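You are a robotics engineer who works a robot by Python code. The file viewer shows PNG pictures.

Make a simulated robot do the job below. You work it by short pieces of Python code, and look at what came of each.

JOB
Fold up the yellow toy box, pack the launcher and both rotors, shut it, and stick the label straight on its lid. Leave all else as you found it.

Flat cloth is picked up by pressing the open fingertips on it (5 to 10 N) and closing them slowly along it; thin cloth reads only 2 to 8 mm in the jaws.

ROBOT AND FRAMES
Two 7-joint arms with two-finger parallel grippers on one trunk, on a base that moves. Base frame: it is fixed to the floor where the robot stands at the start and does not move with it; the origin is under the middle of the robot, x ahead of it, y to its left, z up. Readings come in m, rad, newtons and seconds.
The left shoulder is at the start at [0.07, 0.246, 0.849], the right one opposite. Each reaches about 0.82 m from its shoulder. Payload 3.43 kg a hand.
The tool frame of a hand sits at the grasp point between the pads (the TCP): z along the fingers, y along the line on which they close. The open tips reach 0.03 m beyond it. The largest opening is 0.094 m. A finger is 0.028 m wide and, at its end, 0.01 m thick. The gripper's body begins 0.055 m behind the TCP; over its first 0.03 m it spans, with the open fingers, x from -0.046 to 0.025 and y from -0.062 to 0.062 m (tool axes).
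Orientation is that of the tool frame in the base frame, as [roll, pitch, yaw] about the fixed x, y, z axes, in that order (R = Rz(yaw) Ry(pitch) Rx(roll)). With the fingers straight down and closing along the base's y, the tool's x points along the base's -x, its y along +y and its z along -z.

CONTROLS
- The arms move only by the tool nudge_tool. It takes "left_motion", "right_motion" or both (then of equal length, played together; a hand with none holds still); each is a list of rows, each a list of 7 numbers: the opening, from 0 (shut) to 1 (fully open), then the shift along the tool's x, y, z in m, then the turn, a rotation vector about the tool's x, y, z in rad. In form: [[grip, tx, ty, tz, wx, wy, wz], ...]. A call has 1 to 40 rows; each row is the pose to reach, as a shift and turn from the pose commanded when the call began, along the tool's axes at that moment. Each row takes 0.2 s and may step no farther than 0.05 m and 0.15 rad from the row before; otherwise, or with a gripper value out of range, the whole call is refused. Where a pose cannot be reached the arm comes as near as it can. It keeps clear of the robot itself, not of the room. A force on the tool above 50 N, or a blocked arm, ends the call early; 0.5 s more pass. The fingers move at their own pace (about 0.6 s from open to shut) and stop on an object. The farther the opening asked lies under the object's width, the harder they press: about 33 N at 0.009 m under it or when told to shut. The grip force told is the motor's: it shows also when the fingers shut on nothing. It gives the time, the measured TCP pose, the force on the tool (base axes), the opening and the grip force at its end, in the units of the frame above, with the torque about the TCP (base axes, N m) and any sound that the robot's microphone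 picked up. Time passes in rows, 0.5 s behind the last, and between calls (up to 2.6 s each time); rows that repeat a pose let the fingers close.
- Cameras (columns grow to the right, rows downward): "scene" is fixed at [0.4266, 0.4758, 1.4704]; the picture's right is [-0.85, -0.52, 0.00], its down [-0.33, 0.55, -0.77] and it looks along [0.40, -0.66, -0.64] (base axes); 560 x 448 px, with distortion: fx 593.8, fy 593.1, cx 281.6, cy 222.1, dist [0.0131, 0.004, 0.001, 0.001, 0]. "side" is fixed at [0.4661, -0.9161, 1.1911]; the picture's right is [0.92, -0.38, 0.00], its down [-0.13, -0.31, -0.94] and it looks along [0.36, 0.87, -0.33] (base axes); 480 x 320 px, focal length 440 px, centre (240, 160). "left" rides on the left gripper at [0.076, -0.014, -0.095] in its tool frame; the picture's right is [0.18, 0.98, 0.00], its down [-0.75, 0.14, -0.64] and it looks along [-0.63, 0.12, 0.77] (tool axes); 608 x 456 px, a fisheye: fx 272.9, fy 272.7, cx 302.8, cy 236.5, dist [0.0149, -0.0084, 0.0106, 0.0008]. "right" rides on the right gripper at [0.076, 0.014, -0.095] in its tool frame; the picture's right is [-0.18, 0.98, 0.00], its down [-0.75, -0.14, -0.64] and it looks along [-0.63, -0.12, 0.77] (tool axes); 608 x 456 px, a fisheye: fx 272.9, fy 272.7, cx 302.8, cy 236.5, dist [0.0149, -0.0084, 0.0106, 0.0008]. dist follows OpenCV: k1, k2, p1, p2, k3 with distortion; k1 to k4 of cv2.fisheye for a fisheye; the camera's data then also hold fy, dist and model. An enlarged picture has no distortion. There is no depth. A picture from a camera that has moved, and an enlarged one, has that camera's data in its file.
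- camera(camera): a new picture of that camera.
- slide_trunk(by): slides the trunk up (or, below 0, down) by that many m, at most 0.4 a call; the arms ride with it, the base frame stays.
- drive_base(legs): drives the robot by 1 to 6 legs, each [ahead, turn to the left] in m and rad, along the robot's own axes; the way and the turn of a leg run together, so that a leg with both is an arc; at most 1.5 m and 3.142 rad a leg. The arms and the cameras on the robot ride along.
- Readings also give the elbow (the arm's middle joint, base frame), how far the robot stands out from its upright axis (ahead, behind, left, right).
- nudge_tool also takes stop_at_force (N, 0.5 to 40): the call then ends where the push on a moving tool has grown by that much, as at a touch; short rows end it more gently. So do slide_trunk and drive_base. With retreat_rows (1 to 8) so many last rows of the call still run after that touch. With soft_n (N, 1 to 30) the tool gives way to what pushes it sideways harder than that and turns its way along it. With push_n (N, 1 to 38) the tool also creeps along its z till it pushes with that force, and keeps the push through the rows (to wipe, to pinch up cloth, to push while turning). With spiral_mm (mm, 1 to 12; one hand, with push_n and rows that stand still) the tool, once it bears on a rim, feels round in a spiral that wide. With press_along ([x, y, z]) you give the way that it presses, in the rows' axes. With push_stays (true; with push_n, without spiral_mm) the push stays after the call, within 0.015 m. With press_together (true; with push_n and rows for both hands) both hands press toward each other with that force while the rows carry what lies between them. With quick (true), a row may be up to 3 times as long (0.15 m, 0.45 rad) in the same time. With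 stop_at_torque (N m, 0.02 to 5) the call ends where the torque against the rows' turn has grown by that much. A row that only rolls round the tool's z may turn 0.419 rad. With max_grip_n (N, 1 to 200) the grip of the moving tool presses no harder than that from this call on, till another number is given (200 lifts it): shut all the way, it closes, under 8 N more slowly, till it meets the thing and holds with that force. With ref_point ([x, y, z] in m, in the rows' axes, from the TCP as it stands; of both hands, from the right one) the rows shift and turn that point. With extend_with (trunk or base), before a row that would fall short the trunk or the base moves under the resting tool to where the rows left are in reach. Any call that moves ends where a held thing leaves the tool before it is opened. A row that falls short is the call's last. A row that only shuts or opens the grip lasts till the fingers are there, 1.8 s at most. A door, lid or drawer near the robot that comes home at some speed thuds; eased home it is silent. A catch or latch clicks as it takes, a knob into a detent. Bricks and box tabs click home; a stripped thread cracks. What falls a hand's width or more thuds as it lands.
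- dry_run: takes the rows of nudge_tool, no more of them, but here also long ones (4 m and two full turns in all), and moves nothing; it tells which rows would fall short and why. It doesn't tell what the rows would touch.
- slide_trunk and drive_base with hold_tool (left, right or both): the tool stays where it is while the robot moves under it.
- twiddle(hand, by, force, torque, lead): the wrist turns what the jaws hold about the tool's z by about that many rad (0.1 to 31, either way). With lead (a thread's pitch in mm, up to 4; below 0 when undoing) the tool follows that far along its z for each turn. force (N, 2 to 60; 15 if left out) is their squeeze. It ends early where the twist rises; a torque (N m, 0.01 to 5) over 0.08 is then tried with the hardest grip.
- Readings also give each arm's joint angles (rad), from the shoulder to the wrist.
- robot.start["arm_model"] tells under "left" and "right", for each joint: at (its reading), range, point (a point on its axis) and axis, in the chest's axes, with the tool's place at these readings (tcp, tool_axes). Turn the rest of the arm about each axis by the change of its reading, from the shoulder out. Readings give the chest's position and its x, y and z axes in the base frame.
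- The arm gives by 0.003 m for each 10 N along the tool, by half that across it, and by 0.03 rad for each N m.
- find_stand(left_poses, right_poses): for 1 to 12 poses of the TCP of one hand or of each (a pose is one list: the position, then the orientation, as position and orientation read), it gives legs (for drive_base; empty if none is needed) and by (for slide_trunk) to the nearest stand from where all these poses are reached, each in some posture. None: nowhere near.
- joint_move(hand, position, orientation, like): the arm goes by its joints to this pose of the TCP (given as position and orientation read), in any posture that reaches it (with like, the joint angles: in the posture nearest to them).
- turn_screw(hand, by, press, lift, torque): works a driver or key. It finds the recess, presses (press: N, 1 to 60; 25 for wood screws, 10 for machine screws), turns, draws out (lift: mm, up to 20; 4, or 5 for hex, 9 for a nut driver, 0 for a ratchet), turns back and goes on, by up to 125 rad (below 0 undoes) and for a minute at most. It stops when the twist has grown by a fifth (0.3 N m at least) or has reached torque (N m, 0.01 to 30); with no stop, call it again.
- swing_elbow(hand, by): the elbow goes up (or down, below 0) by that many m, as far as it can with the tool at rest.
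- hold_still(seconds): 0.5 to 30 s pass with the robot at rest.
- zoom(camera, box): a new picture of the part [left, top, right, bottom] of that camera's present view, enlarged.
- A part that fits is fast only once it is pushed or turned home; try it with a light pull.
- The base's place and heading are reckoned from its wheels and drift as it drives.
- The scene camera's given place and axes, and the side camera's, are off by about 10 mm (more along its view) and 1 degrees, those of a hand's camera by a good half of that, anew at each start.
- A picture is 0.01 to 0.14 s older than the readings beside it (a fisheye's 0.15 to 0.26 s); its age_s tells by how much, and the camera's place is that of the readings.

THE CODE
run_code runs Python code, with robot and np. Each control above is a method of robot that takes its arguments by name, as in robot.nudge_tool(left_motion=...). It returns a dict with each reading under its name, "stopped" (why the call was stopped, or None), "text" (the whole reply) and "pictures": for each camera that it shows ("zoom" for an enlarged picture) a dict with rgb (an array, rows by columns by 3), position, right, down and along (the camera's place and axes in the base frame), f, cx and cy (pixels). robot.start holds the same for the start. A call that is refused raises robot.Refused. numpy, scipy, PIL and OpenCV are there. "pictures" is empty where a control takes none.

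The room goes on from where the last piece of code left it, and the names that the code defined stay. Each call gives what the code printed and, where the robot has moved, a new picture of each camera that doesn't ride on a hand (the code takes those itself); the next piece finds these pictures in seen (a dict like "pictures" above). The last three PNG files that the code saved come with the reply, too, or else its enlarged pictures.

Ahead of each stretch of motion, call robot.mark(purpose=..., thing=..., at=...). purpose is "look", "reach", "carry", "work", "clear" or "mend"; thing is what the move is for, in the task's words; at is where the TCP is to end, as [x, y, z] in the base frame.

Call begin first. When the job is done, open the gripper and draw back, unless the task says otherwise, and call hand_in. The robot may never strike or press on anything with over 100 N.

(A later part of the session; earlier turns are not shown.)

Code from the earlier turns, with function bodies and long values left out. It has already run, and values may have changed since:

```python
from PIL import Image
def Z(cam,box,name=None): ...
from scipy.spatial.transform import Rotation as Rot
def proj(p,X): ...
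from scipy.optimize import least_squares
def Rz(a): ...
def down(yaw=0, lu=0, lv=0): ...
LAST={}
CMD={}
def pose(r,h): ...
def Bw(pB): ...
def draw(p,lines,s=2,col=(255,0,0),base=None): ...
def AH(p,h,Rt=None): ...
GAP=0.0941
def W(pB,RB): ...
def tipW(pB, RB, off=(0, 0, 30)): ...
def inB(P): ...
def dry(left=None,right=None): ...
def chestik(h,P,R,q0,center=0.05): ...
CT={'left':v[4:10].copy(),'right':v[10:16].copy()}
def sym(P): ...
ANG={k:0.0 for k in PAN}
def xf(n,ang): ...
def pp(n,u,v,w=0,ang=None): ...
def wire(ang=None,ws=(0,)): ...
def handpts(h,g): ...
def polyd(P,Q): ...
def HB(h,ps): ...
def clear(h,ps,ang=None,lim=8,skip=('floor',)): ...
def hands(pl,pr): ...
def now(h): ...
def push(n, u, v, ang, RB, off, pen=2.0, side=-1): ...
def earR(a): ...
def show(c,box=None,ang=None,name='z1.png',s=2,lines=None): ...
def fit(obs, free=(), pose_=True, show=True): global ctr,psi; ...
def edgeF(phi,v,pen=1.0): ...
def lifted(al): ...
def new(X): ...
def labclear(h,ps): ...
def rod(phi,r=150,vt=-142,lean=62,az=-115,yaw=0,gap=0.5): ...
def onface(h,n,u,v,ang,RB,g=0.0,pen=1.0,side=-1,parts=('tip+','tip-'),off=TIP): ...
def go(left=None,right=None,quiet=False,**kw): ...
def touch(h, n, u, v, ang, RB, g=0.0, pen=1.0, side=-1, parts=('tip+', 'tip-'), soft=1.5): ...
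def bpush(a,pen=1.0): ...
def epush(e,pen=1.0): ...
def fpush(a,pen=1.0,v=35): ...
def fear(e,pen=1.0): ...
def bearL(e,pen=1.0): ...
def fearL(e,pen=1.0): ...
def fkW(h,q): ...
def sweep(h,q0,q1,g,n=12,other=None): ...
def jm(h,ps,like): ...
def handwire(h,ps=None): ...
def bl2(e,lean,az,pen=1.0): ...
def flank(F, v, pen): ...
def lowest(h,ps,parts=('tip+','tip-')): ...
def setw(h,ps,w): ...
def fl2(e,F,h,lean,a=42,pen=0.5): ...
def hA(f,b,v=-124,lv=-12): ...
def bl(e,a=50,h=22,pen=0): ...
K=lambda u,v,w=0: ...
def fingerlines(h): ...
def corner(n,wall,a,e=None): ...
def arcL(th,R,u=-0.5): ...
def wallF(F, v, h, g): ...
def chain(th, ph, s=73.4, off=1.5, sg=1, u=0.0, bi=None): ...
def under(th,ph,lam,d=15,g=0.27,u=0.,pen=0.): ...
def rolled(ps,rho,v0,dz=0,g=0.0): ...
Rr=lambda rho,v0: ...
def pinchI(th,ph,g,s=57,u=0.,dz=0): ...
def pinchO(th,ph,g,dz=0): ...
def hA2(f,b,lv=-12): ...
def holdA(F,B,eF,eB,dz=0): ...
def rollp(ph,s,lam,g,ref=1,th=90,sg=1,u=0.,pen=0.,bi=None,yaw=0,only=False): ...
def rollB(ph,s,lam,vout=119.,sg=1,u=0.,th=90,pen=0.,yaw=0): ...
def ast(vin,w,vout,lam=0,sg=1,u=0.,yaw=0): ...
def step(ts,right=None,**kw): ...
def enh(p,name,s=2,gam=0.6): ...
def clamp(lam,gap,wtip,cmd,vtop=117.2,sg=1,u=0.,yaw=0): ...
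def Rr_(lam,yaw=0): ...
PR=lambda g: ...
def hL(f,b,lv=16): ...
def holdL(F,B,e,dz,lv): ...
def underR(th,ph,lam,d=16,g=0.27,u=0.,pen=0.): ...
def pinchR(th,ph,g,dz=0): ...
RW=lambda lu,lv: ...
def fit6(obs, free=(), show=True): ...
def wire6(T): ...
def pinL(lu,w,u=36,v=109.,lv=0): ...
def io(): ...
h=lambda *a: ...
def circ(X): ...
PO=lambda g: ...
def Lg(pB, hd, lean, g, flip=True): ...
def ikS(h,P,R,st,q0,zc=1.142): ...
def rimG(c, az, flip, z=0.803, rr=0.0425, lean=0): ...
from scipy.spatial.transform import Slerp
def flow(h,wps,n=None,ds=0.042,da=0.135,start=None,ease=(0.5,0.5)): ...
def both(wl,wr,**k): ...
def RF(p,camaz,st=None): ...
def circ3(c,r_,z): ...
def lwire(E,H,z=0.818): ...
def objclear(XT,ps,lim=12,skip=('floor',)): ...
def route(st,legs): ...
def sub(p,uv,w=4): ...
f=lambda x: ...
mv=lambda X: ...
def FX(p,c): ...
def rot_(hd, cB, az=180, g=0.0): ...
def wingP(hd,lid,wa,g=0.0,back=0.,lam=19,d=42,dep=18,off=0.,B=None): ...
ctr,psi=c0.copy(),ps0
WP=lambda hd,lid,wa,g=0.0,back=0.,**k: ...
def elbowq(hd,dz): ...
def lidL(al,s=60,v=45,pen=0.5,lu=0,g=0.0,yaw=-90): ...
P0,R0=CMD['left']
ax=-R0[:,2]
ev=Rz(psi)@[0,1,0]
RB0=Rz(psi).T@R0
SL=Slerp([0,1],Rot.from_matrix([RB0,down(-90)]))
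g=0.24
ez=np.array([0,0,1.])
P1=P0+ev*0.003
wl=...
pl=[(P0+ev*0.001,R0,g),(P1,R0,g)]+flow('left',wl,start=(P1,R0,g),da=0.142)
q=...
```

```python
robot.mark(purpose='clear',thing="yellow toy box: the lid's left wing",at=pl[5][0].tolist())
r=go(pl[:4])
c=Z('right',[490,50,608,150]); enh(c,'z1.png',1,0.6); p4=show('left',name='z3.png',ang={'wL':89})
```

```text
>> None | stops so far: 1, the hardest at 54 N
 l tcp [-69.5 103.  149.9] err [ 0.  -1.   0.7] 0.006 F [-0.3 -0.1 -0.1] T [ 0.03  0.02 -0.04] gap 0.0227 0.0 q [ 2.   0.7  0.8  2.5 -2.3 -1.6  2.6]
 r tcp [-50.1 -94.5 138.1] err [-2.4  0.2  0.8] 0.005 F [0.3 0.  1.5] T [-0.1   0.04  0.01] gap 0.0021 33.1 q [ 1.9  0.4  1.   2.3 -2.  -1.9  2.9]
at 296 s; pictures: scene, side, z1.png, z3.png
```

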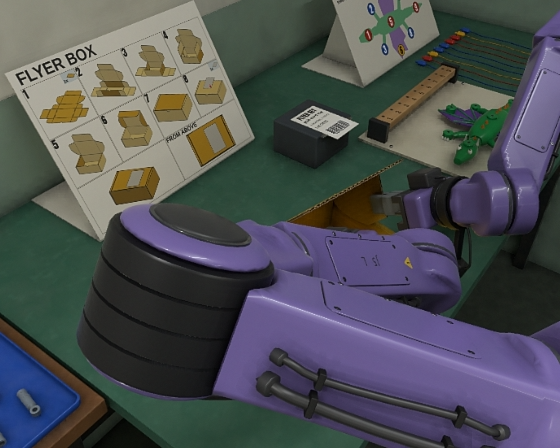

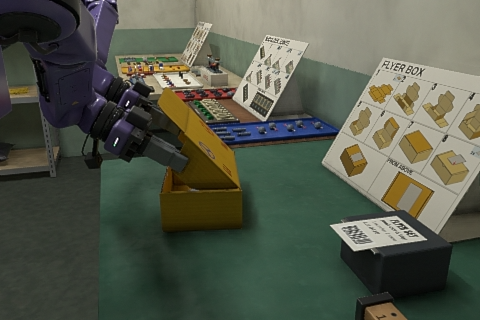

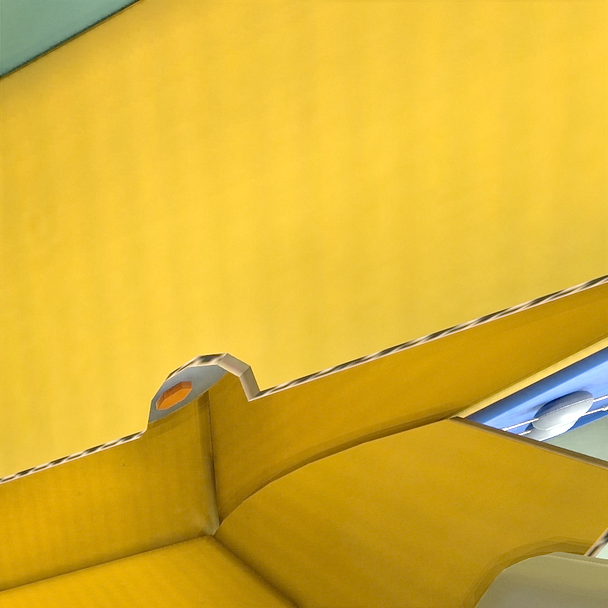

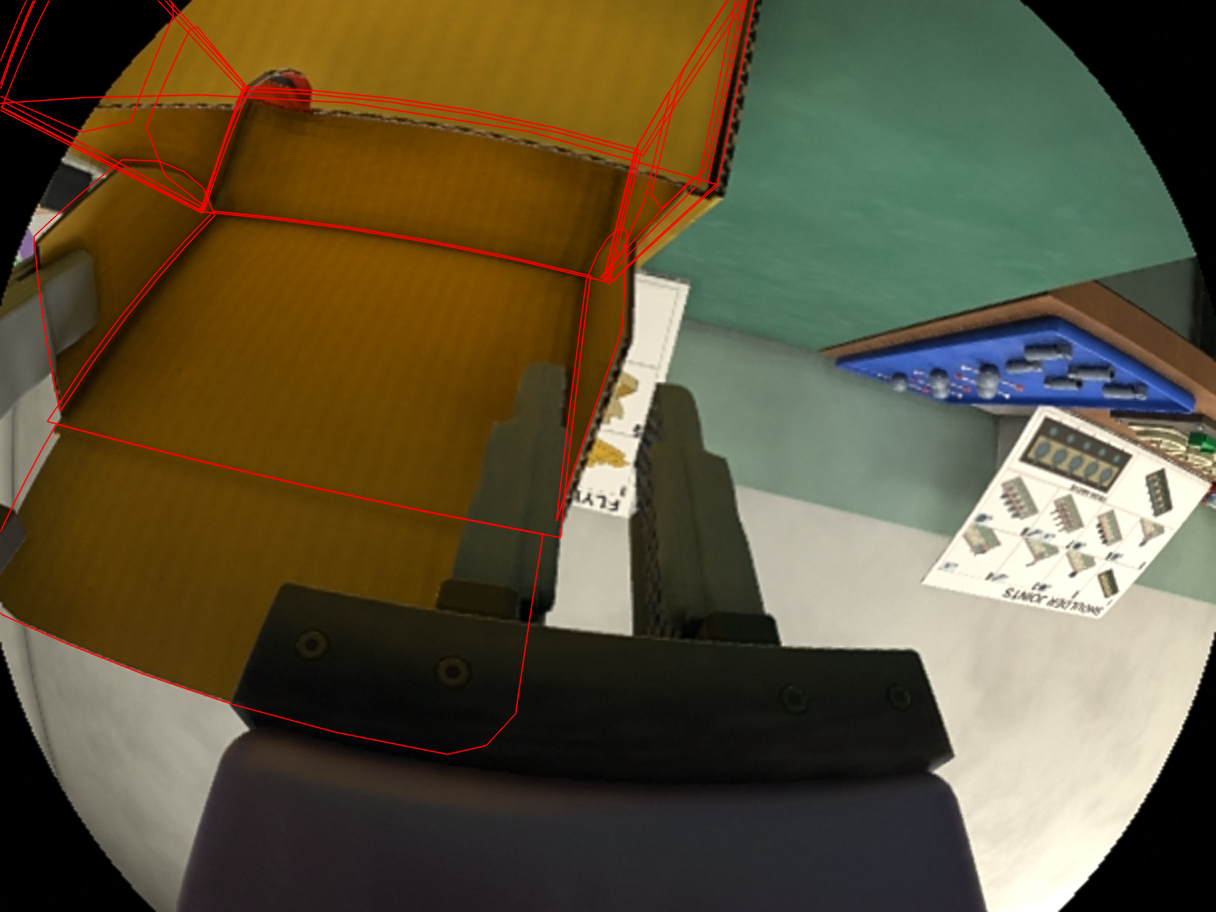

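```python
ANG['wL']=87
robot.mark(purpose='reach',thing="yellow toy box: the lid's top, to hold it down",at=pl[-1][0].tolist())
r=go(pl[4:])
p4=show('left',name='z3.png'); p2=show('side',[110,60,290,240],name='z2.png')
```

```text
>> None | stops so far: 1, the hardest at 54 N
 l tcp [ 40.4  43.2 149.3] err [ 0.2 -1.8  0.9] 0.002 F [ 2.3 -1.4  3.9] T [-0.02 -0.04  0.04] gap 0.0 25.8 q [ 1.9  0.3  1.1  1.4 -0.7 -1.6 -0.2]
 r tcp [-50.6 -94.4 137.7] err [-2.8  0.2  0.4] 0.006 F [-1.1  1.4 -0.1] T [-0.02  0.07  0.07] gap 0.0021 33.2 q [ 1.9  0.4  1.   2.3 -2.  -1.9  2.9]
at 301 s; pictures: scene, side, z3.png, z2.png
```

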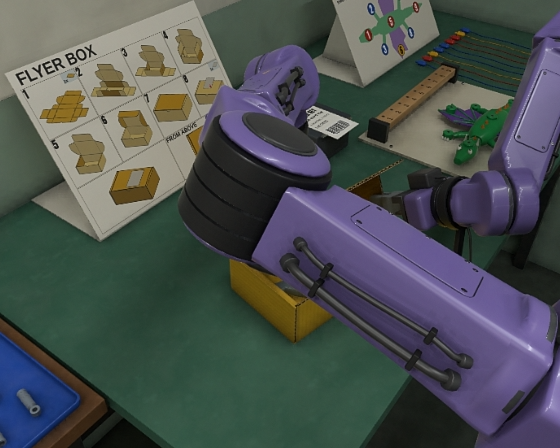

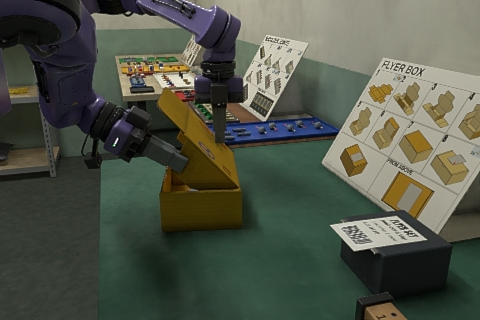

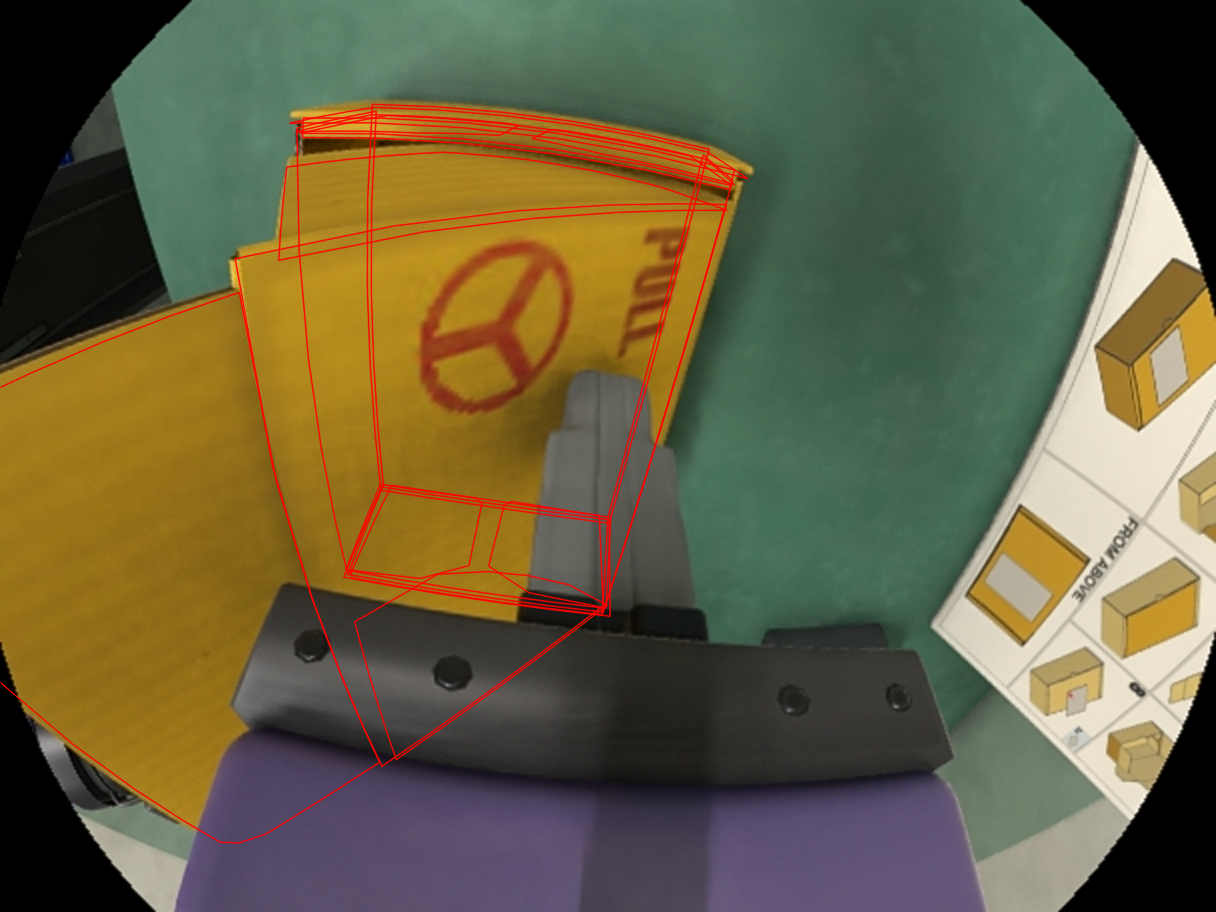

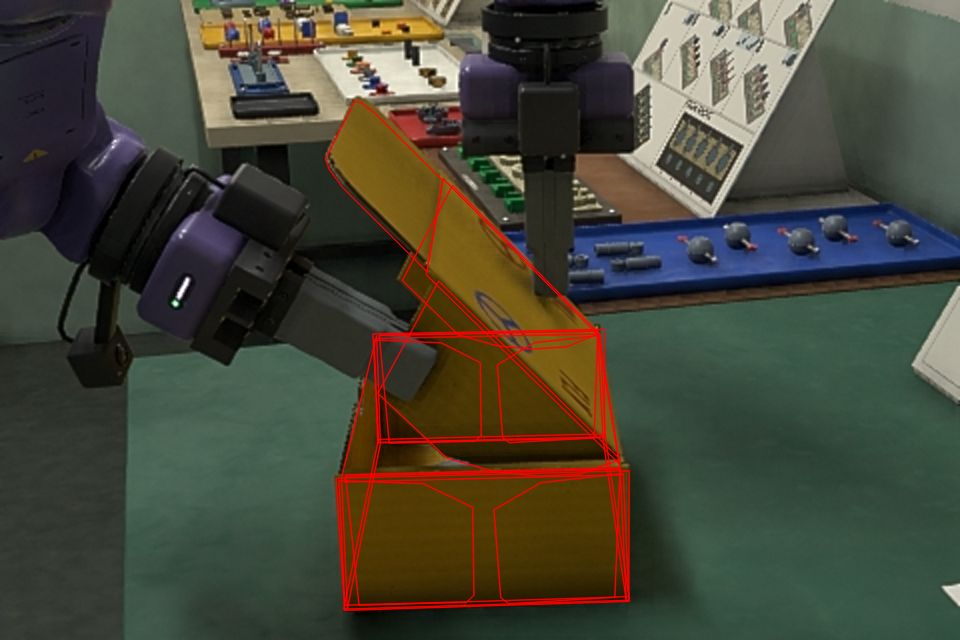

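```python
obs=[(p4,'oL',K(-73,186,-2.5),(292,115)),(p4,'oL',K(73,186,-2.5),(752,171)),(p4,'oL',K(-73,113,-3),(372,102)),(p4,'lid',K(286.4,100.5,-2),(232,260)),(p4,'lid',K(147.6,100.5,-2),(737,200)),(p4,'wL',K(257.6,165.7,-2),(289,159)),(p4,'F',K(-146.8,108.7,-1.5),(298,126)),(p2,'oR',K(-73,-186,-2.5),(337,475)),(p2,'oR',K(73,-186,-2.5),(628,464)),(p2,'lid',K(286.4,-100.5,-2.5),(425,271))]
fit(obs,['B','lid','wL','F']); AL=180-ANG['B']-ANG['lid']; print('alpha',AL,'hinge',pp('lid',147.6,0,-1.5))
def tuckP(al,a,l,dirn,gap,v=-15.,pen=0.,mid=False):
    an={'lid':180-ANG['B']-al,'tuck':a}; c=pp('tuck',286.4+l,v,-3,an); n=xf('tuck',{**ANG,**an})[0]@[0,0,-1.]; RB=down(90,-(dirn-90),0); g=gap/GAP/1000
    if mid: return (*tipW(c-1.5*n,RB),g)
    X=np.array([(0,-t,0) for t in(0,9)])@RB.T; d=(X@n).min()
    return (*tipW(c-n*(d+pen),RB,(0,-gap/2,30)),g)
P0,R0=CMD['right']; ax=-R0[:,2]; g=0.24; P1=P0-ev*0.003; d0=180-AL
wr=[(P0+ax*0.025-ev*0.007-ez*0.001,R0,g,0.018),(P0+ax*0.030-ev*0.028-ez*0.005,R0,g,0.024),(P0+ax*0.026-ev*0.066+ez*0.002,R0,g),(*W((-88,-165,215),down(40,-52,0)),0.27),tuckP(AL,0,88,d0,27,v=-110,mid=True),tuckP(AL,0,88,d0,27,v=-25,mid=True),tuckP(AL,0,78,d0,27,mid=True)+(0.015,)]
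pr=[(P0-ev*0.001,R0,g),(P1,R0,g)]+flow('right',wr,start=(P1,R0,g),da=0.142)
q=np.array(LAST['right_joint angles'])
for a in pr:
    q,e=chestik('right',a[0],a[1],q,center=0.0); print(inB(a[0]).round(0),clear('right',a,{'wR':87},lim=14),hands(now('left'),a),q.round(2))
t_=dry(None,pr)
```

```text
shift [0.3 0.6 0. ] turn 0.03 {'B': 92.9, 'lid': 40.2, 'wL': 87.5, 'F': 92.3} res(mm) [-0.8 -0.5 -0.5 -0.8  1.1 -1.1  1.2 -2.  -2.8  2.2 -0.9 -0.   0.   0.3 -0.4  2.9  1.3  4.8  1.6  1.2]
alpha 46.89999999999999 hinge [69.5409  0.     72.7048]
[-48. -96. 137.] {'block:tuck': 12.2, 'tip+:wR': 12.7, 'fin+:wR': 13.2, 'tip-:wR': 1.6, 'fin-:wR': 2.6} 86.5 [ 1.87  0.44  0.98  2.3  -1.99 -1.91  2.89]
[-48. -98. 137.] {'block:tuck': 12.3, 'tip+:wR': 10.7, 'fin+:wR': 11.2, 'tip-:wR': 3.6, 'fin-:wR': 3.9} 87.9 [ 1.87  0.45  0.98  2.31 -1.99 -1.91  2.89]
[-56. -98. 143.] {'tip+:wR': 10.9, 'tip-:wR': 3.9, 'fin-:wR': 12.7} 93.1 [ 1.88  0.45  0.99  2.34 -1.96 -1.94  2.91]
[ -69. -101.  149.] {'tip+:wR': 8.2, 'tip-:wR': 8.6} 104.7 [ 1.9   0.45  0.99  2.38 -1.92 -1.98  2.95]
[ -74. -122.  148.] {'tip+:wR': 5.3} 121.4 [ 1.92  0.52  0.95  2.44 -1.97 -1.97  2.94]
[ -70. -160.  153.] {} 146.9 [ 1.98  0.69  0.87  2.51 -2.09 -1.88  2.84]
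[ -75. -162.  160.] {} 150.2 [ 2.03  0.7   0.86  2.51 -2.07 -1.84  2.69]
[ -79. -163.  170.] {} 154.0 [ 2.09  0.72  0.86  2.51 -2.03 -1.8   2.54]
[ -82. -164.  181.] {} 158.3 [ 2.15  0.74  0.86  2.51 -1.99 -1.76  2.37]
[ -85. -165.  192.] {} 161.7 [ 2.21  0.76  0.87  2.51 -1.93 -1.72  2.2 ]
[ -87. -165.  203.] {} 161.9 [ 2.27  0.78  0.89  2.51 -1.87 -1.68  2.03]
[ -88. -165.  212.] {} 162.4 [ 2.31  0.79  0.9   2.51 -1.81 -1.66  1.86]
[ -88. -164.  221.] {} 162.7 [ 2.35  0.8   0.92  2.51 -1.76 -1.62  1.69]
[ -89. -161.  229.] {} 160.8 [ 2.37  0.8   0.95  2.51 -1.7  -1.59  1.52]
[ -91. -155.  238.] {} 157.8 [ 2.4   0.79  0.98  2.51 -1.63 -1.58  1.36]
[ -94. -148.  246.] {} 154.1 [ 2.42  0.76  1.01  2.51 -1.55 -1.57  1.22]
[ -97. -138.  253.] {} 149.1 [ 2.43  0.72  1.05  2.51 -1.48 -1.56  1.09]
[-101. -126.  258.] {} 137.2 [ 2.43  0.67  1.09  2.51 -1.41 -1.56  0.96]
[-105. -113.  260.] {} 124.2 [ 2.43  0.61  1.13  2.47 -1.35 -1.57  0.85]
[-109.  -84.  260.] {} 99.7 [ 2.42  0.49  1.17  2.4  -1.3  -1.57  0.88]
[-108.  -37.  260.] {} 65.6 [ 2.39  0.31  1.21  2.27 -1.25 -1.57  0.92]
[-103.  -18.  258.] {} 52.1 [ 2.37  0.25  1.22  2.2  -1.25 -1.57  0.92]
[-99. -15. 253.] {} 47.8 [ 2.35  0.23  1.21  2.18 -1.27 -1.57  0.92]
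DRY 23 right hand would fall short: row 6, 7, 8, 9, 10, 11, 12, 13, 14, 15, 16, 17, 18, 19 (row 6: joint 4 at its end (1 is at the shoulder); short by 0.007 m and 0.0 rad; another posture of the arm reaches the last pose; with extend_with the robot looks for a place from which the rows are in reach)
at 301 s; pictures: scene, side
```

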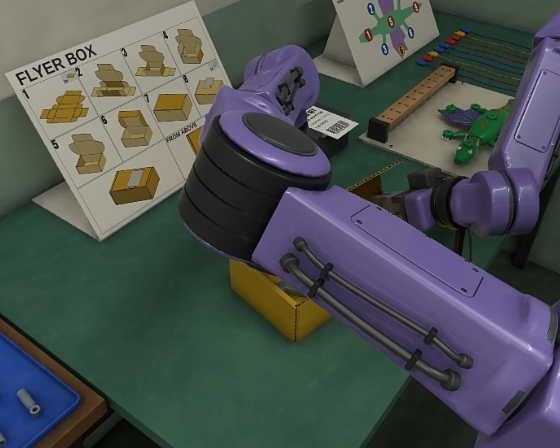

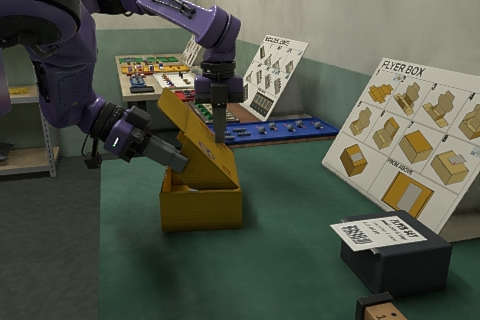

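```python
def sd(s,d,v,RB,g,al=None):
    al=AL if al is None else al
    return (*tipW(pp('lid',147.6+s,v,d-1.5,{'lid':180-ANG['B']-al}),RB),g)
RB0=Rz(psi).T@R0; SR=Slerp([0,1],Rot.from_matrix([RB0,down(90,-(d0-90),0)]))
wr=[(P0+ax*0.028-ev*0.004,R0,g,0.018),sd(160,52,-75,SR(0.22).as_matrix(),0.25),sd(205,48,-42,SR(0.6).as_matrix(),0.27),sd(226,28,-22,SR(0.9).as_matrix(),0.28),tuckP(AL,0,86,d0,27,mid=True)+(0.02,)]
pr=[(P0-ev*0.001,R0,g),(P1,R0,g)]+flow('right',wr,start=(P1,R0,g),da=0.142)
q=np.array(LAST['right_joint angles'])
for a in pr:
    q,e=chestik('right',a[0],a[1],q,center=0.0); print(inB(a[0]).round(0),clear('right',a,{'wR':87},lim=14),hands(now('left'),a),q.round(2))
t_=dry(None,pr)
SEQ=[(0,d0,3),(10,d0+10,3),(20,153,3),(44,153,11),(70,153,22),(112,150,25)]
t_=dry(None,pr[::2]+[tuckP(AL,a_,51,dn,gp) for a_,dn,gp in SEQ]+[tuckP(35,112,42,145,0),tuckP(22,112,35,150,0)])
```

```text
[-48. -96. 137.] {'block:tuck': 12.2, 'tip+:wR': 12.7, 'fin+:wR': 13.2, 'tip-:wR': 1.6, 'fin-:wR': 2.6} 86.5 [ 1.87  0.44  0.98  2.3  -1.99 -1.91  2.89]
[-48. -98. 137.] {'block:tuck': 12.3, 'tip+:wR': 10.7, 'fin+:wR': 11.2, 'tip-:wR': 3.6, 'fin-:wR': 3.9} 87.9 [ 1.87  0.45  0.98  2.31 -1.99 -1.91  2.89]
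[-56. -99. 142.] {'tip+:wR': 9.7, 'fin+:wR': 13.7, 'tip-:wR': 5.0, 'fin-:wR': 12.7} 94.0 [ 1.88  0.45  0.98  2.34 -1.96 -1.94  2.91]
[-71. -99. 151.] {'tip+:wR': 11.6, 'tip-:wR': 8.4} 104.2 [ 1.9   0.44  1.    2.38 -1.9  -1.99  2.96]
[-84. -93. 159.] {} 104.7 [ 1.93  0.42  1.02  2.41 -1.85 -1.99  2.85]
[-96. -83. 165.] {} 101.9 [ 1.96  0.39  1.05  2.43 -1.79 -1.99  2.73]
[-104.  -74.  173.] {} 98.6 [ 1.98  0.36  1.09  2.43 -1.74 -1.97  2.59]
[-112.  -66.  181.] {} 97.8 [ 2.01  0.35  1.12  2.43 -1.69 -1.96  2.44]
[-118.  -59.  189.] {} 99.0 [ 2.03  0.34  1.16  2.43 -1.63 -1.94  2.29]
[-124.  -52.  198.] {} 99.8 [ 2.04  0.33  1.2   2.42 -1.58 -1.93  2.13]
[-127.  -46.  206.] {} 96.3 [ 2.06  0.33  1.24  2.41 -1.52 -1.92  1.97]
[-129.  -39.  214.] {} 90.5 [ 2.06  0.32  1.28  2.39 -1.47 -1.91  1.8 ]
[-130.  -32.  222.] {} 85.2 [ 2.06  0.31  1.32  2.36 -1.41 -1.91  1.63]
[-129.  -26.  231.] {} 80.5 [ 2.06  0.3   1.35  2.32 -1.36 -1.92  1.46]
[-126.  -23.  240.] {} 75.9 [ 2.06  0.3   1.39  2.29 -1.31 -1.93  1.29]
[-114.  -18.  252.] {} 62.5 [ 2.05  0.31  1.42  2.23 -1.27 -1.95  1.12]
[-105.  -15.  259.] {} 53.0 [ 2.04  0.31  1.43  2.19 -1.26 -1.95  1.03]
DRY 17 every row is in reach
DRY 17 every row is in reach
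at 301 s; pictures: scene, side
```

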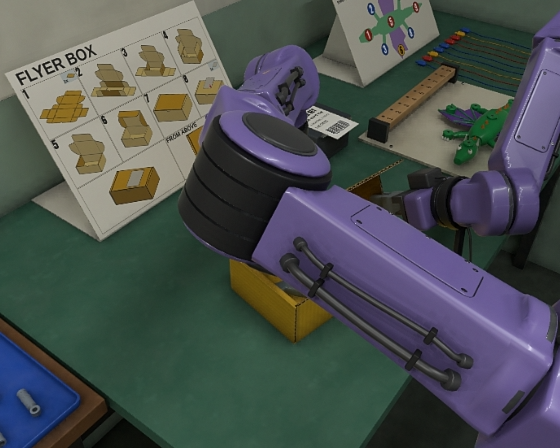

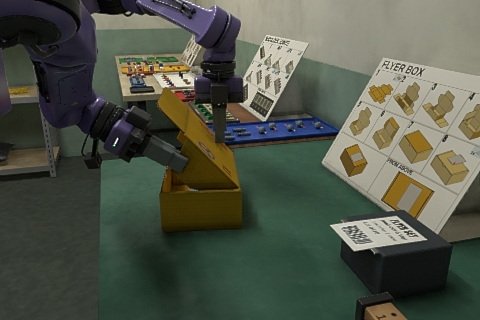

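```python
robot.mark(purpose='reach',thing='yellow toy box: tuck flap',at=tuckP(AL,0,51,d0,3)[0].tolist())
r=go(None,pr)
ANG['wR']=87
p3=show('right',name='z1.png'); p4=show('left',name='z3.png'); p2=show('side',[100,50,290,240],name='z2.png')
```

```text
>> None | stops so far: 1, the hardest at 54 N
 l tcp [ 39.7  42.6 149.2] err [-0.2 -1.7  0.8] 0.002 F [1.7 0.3 3.3] T [-0.04  0.05  0.  ] gap 0.0 25.4 q [ 1.9  0.3  1.1  1.4 -0.7 -1.6 -0.2]
 r tcp [-106.2  -14.8  257.6] err [-1.7  0.2 -1.2] 0.007 F [-0.4 -0.4  0.1] T [ 0.04 -0.04  0.03] gap 0.0262 0.1 q [ 2.   0.3  1.4  2.2 -1.3 -2.   1. ]
at 305 s; pictures: scene, side, z1.png, z3.png, z2.png
```

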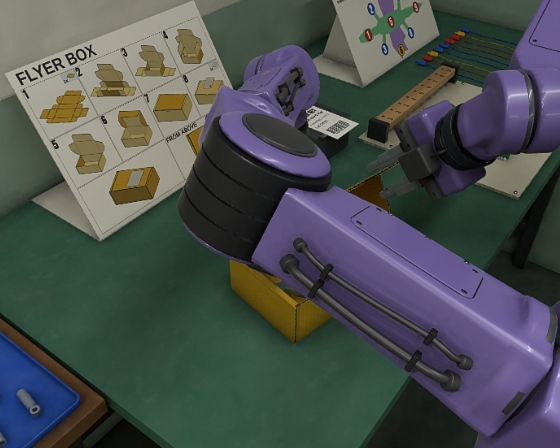

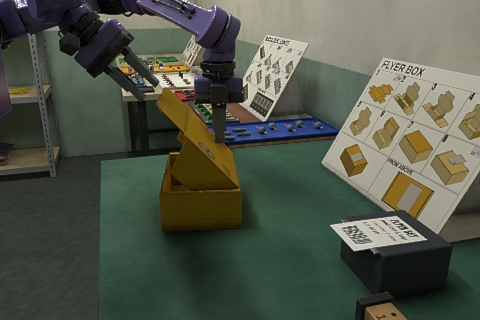

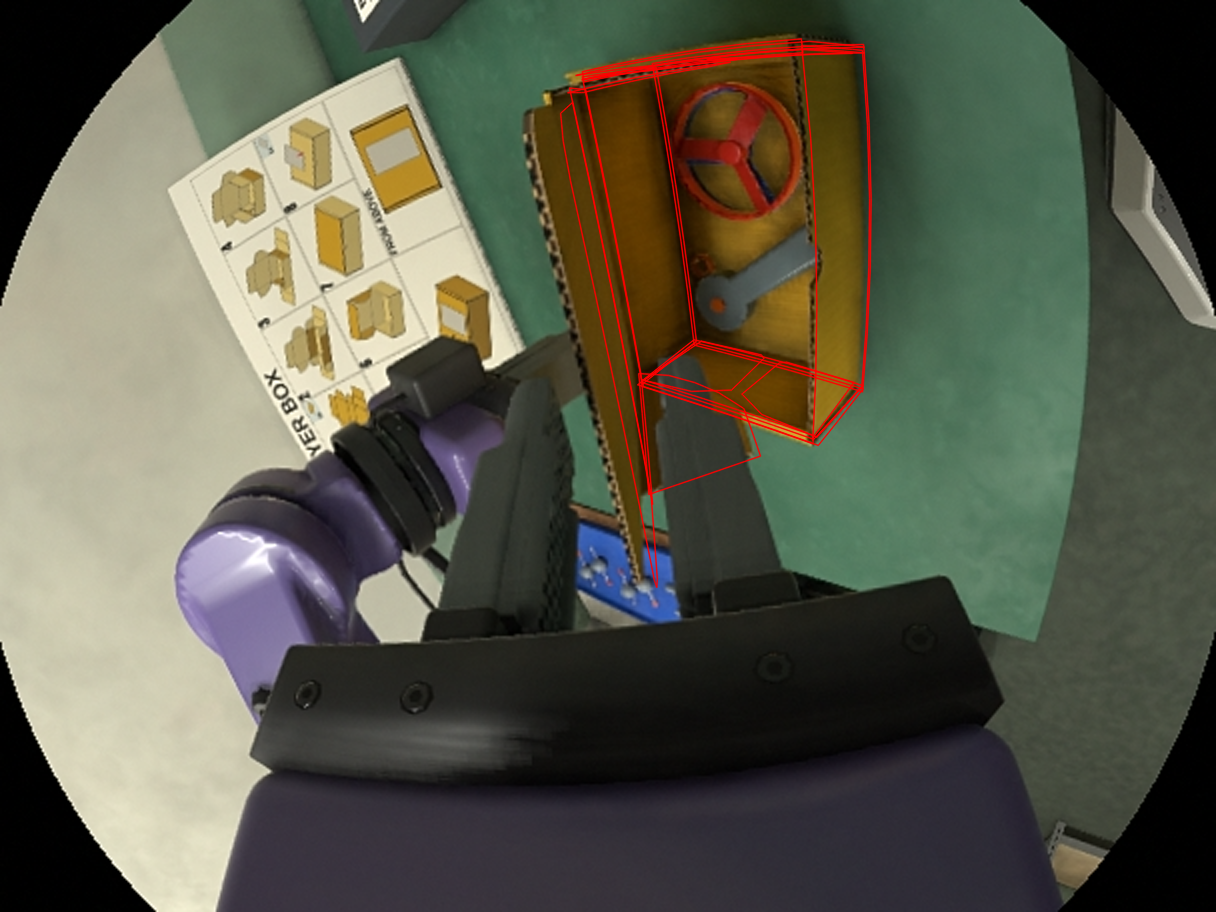

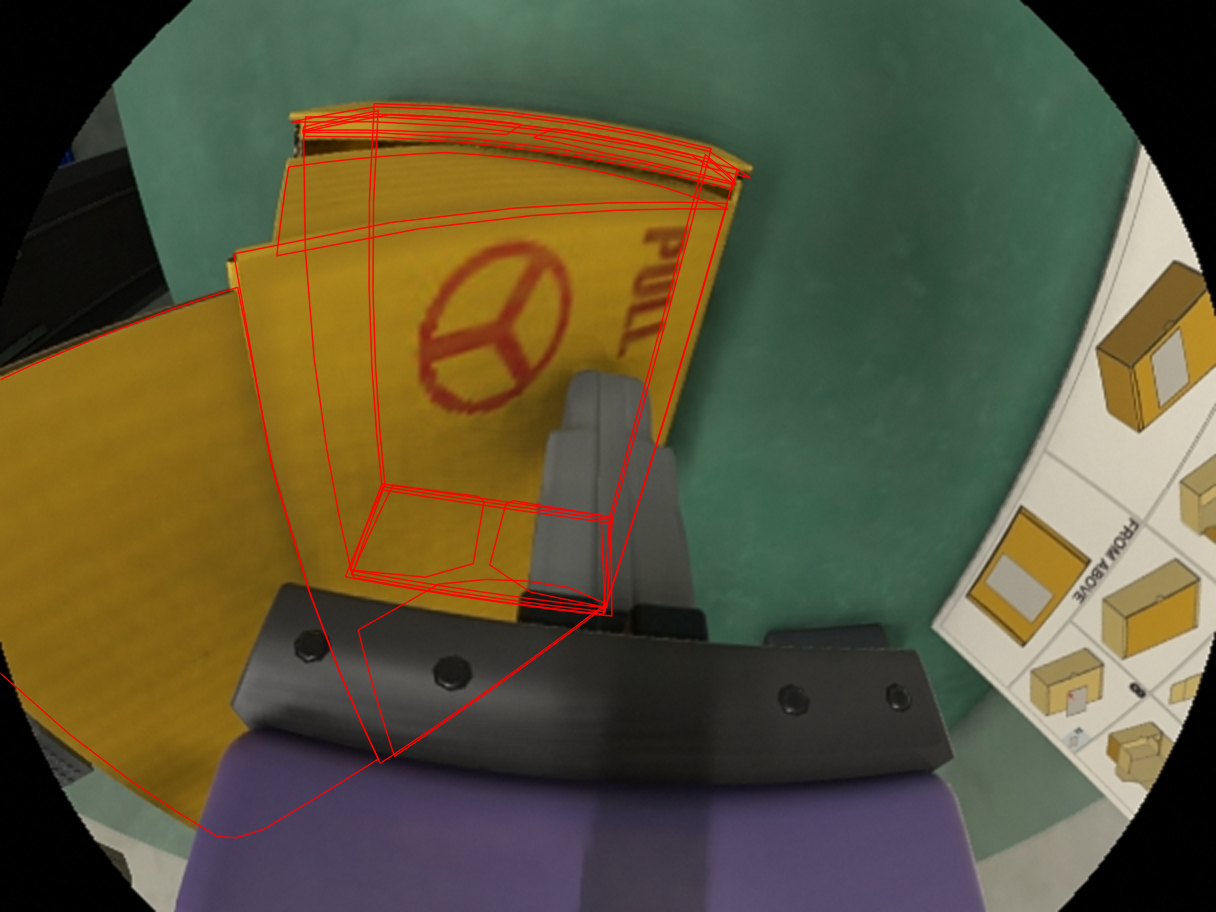

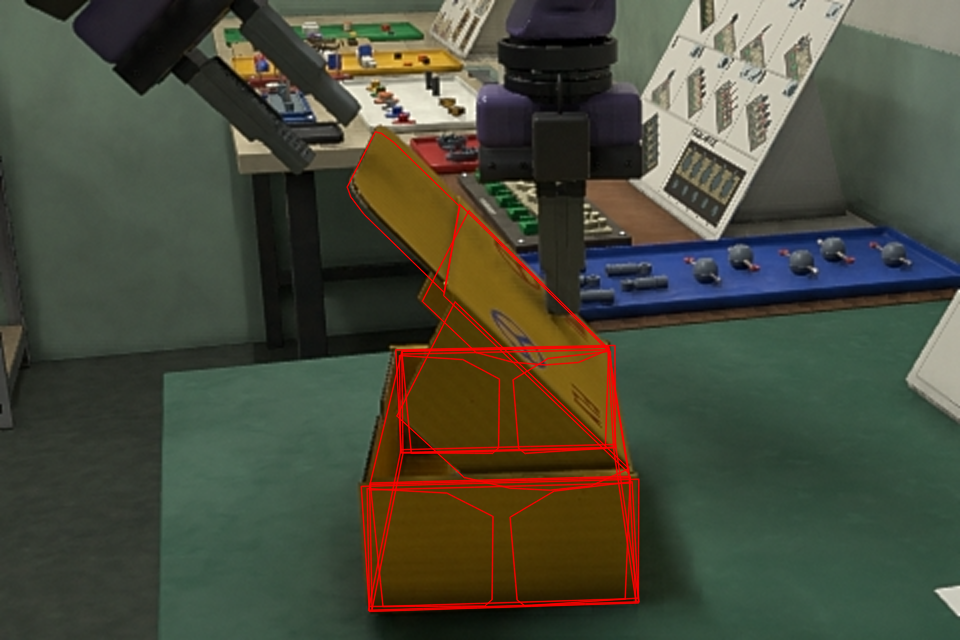

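```python
edge=[h(527,140),h(533,200),h(553,280),h(580,360),h(605,450),h(625,530)]
def res(x):
    an={'lid':ANG['lid']+x[0],'tuck':x[1]}; L=proj(p3,np.array([Bw(pp('tuck',357,v_,-1.5,an)) for v_ in np.linspace(-80,80,400)]))
    r=[np.linalg.norm(L-e,axis=1).min() for e in edge]
    return np.r_[r,(proj(p3,Bw(pp('lid',286.4,-100.5,-1.5,an)))[0]-h(548,94)),x[1]*0.3]
s=least_squares(res,[1.,0.]); print(s.x,s.fun.round(1))
an={'lid':ANG['lid']+s.x[0],'tuck':s.x[1]}; E=Bw(pp('tuck',357,-15,-1.5,an)); P,R=pose(LAST,'right'); print('end in tool',((E-P)@R*1000).round(1))
zz=AH(Z('right',[240,20,460,240]),'right'); Image.fromarray(draw(zz,wire(an))).save('z1.png')
```

```text
[-2.6402  1.8898] [16.7  2.8  2.7  1.   2.3  2.5 -0.1 -0.6  0.6]
end in tool [ 0.1 -9.  45.9]
at 305 s; pictures: z1.png
```

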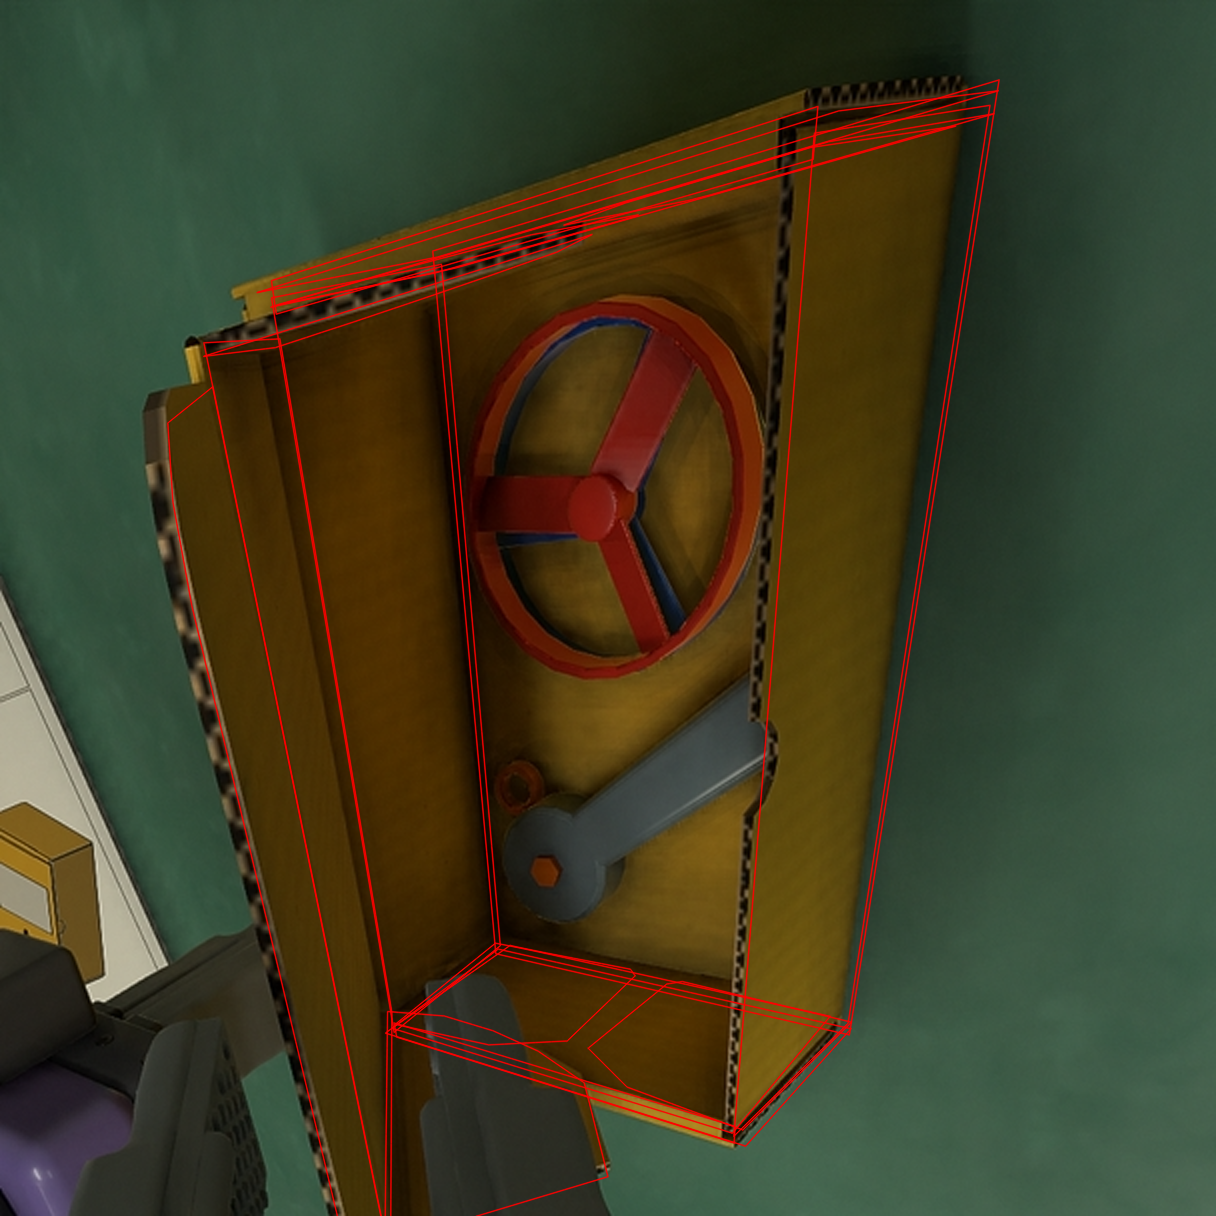

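```python
def fwire(hd):
    P,R=pose(LAST,hd); a=LAST[hd+'_finger_gap']*500; out=[]
    for s_ in(1,-1):
        pts=np.array([(14,s_*a,8),(14,s_*a,30),(14,s_*(a+9),30),(14,s_*(a+9),8)],float); out.append(P+np.vstack([np.linspace(p,q,6) for p,q in zip(pts,pts[1:])])@R.T/1000)
        out.append(P+np.linspace((14,s_*a,30),(-14,s_*a,30),6)@R.T/1000)
    return out
zz=AH(Z('right',[230,140,380,290]),'right'); mid=[np.array([Bw(pp('tuck',357,v_,-1.5,a_)) for v_ in np.linspace(-76,76,30)]) for a_ in({},an)]
im=draw(zz,fwire('right')+mid); Image.fromarray(im).save('z1.png')
zs=FX(Z('side',[130,70,200,117]),'side'); Image.fromarray(draw(zs,fwire('right')+mid)).save('z2.png'); print(CT)
```

```text
{'left': array([ 0.0067, -0.001 ,  0.0012,  0.0017,  0.0023, -0.0015]), 'right': array([ 0.0044, -0.0011,  0.0026,  0.0019,  0.0046,  0.0013])}
at 305 s; pictures: z1.png, z2.png
```

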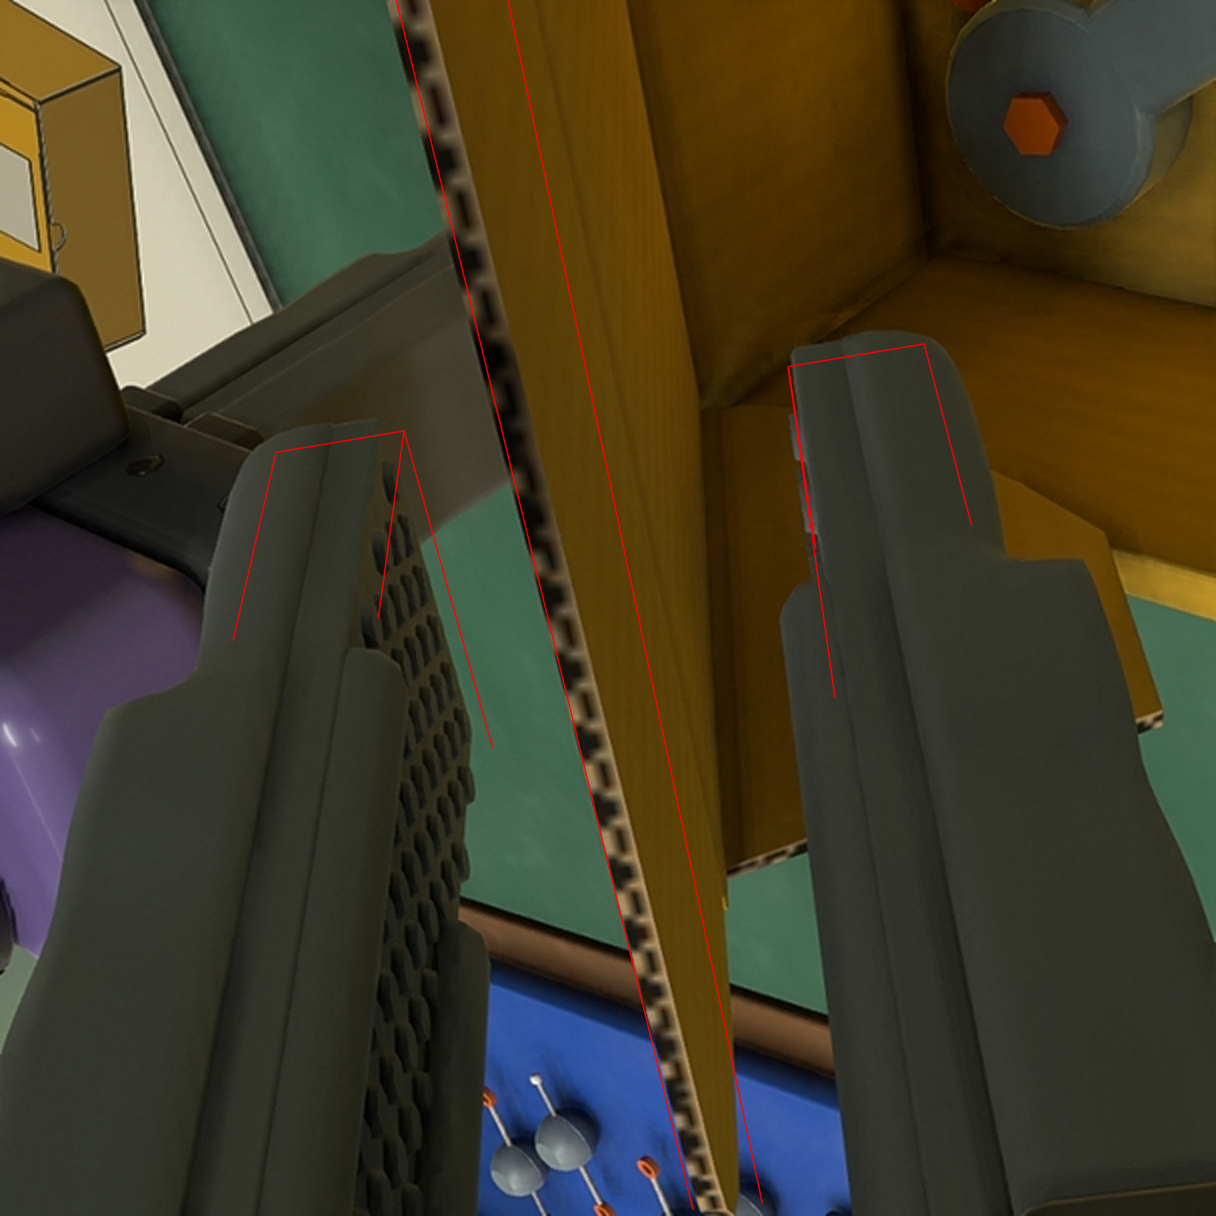

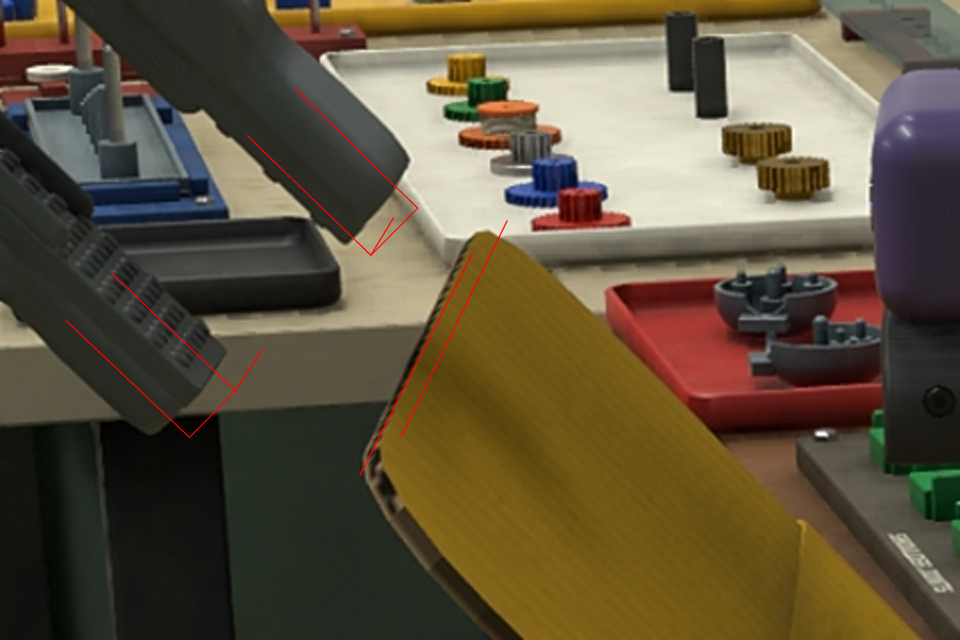

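```python
OFR=np.array([5.8,0,1.5])
def TP(*a,**k):
    P,R,g=tuckP(*a,**k); return (P+Rz(psi)@OFR/1000,R,g)
pr=[TP(AL,0,l,d0,gp,mid=True) for l,gp in((79,27),(66,27),(55,20),(51.5,10),(51.5,0),(51.5,0))]
r=go(None,pr)
p3=show('right',name='z1.png'); zs=FX(Z('side',[130,70,220,130]),'side'); Image.fromarray(draw(zs,fwire('right')+wire())).save('z2.png')
```

```text
>> None | stops so far: 1, the hardest at 54 N
 l tcp [ 39.7  42.7 149.1] err [-0.3 -1.6  0.7] 0.002 F [ 1.2 -1.   4. ] T [-0.    0.01 -0.03] gap 0.0 25.9 q [ 1.9  0.3  1.1  1.4 -0.7 -1.6 -0.2]
 r tcp [-77.1 -14.9 236. ] err [-1.9  0.1  0.9] 0.004 F [-0.4  0.7  0.1] T [-0.03  0.04  0.1 ] gap 0.0018 32.8 q [ 2.   0.3  1.4  2.1 -1.4 -1.9  1. ]
at 307 s; pictures: scene, side, z1.png, z2.png
```

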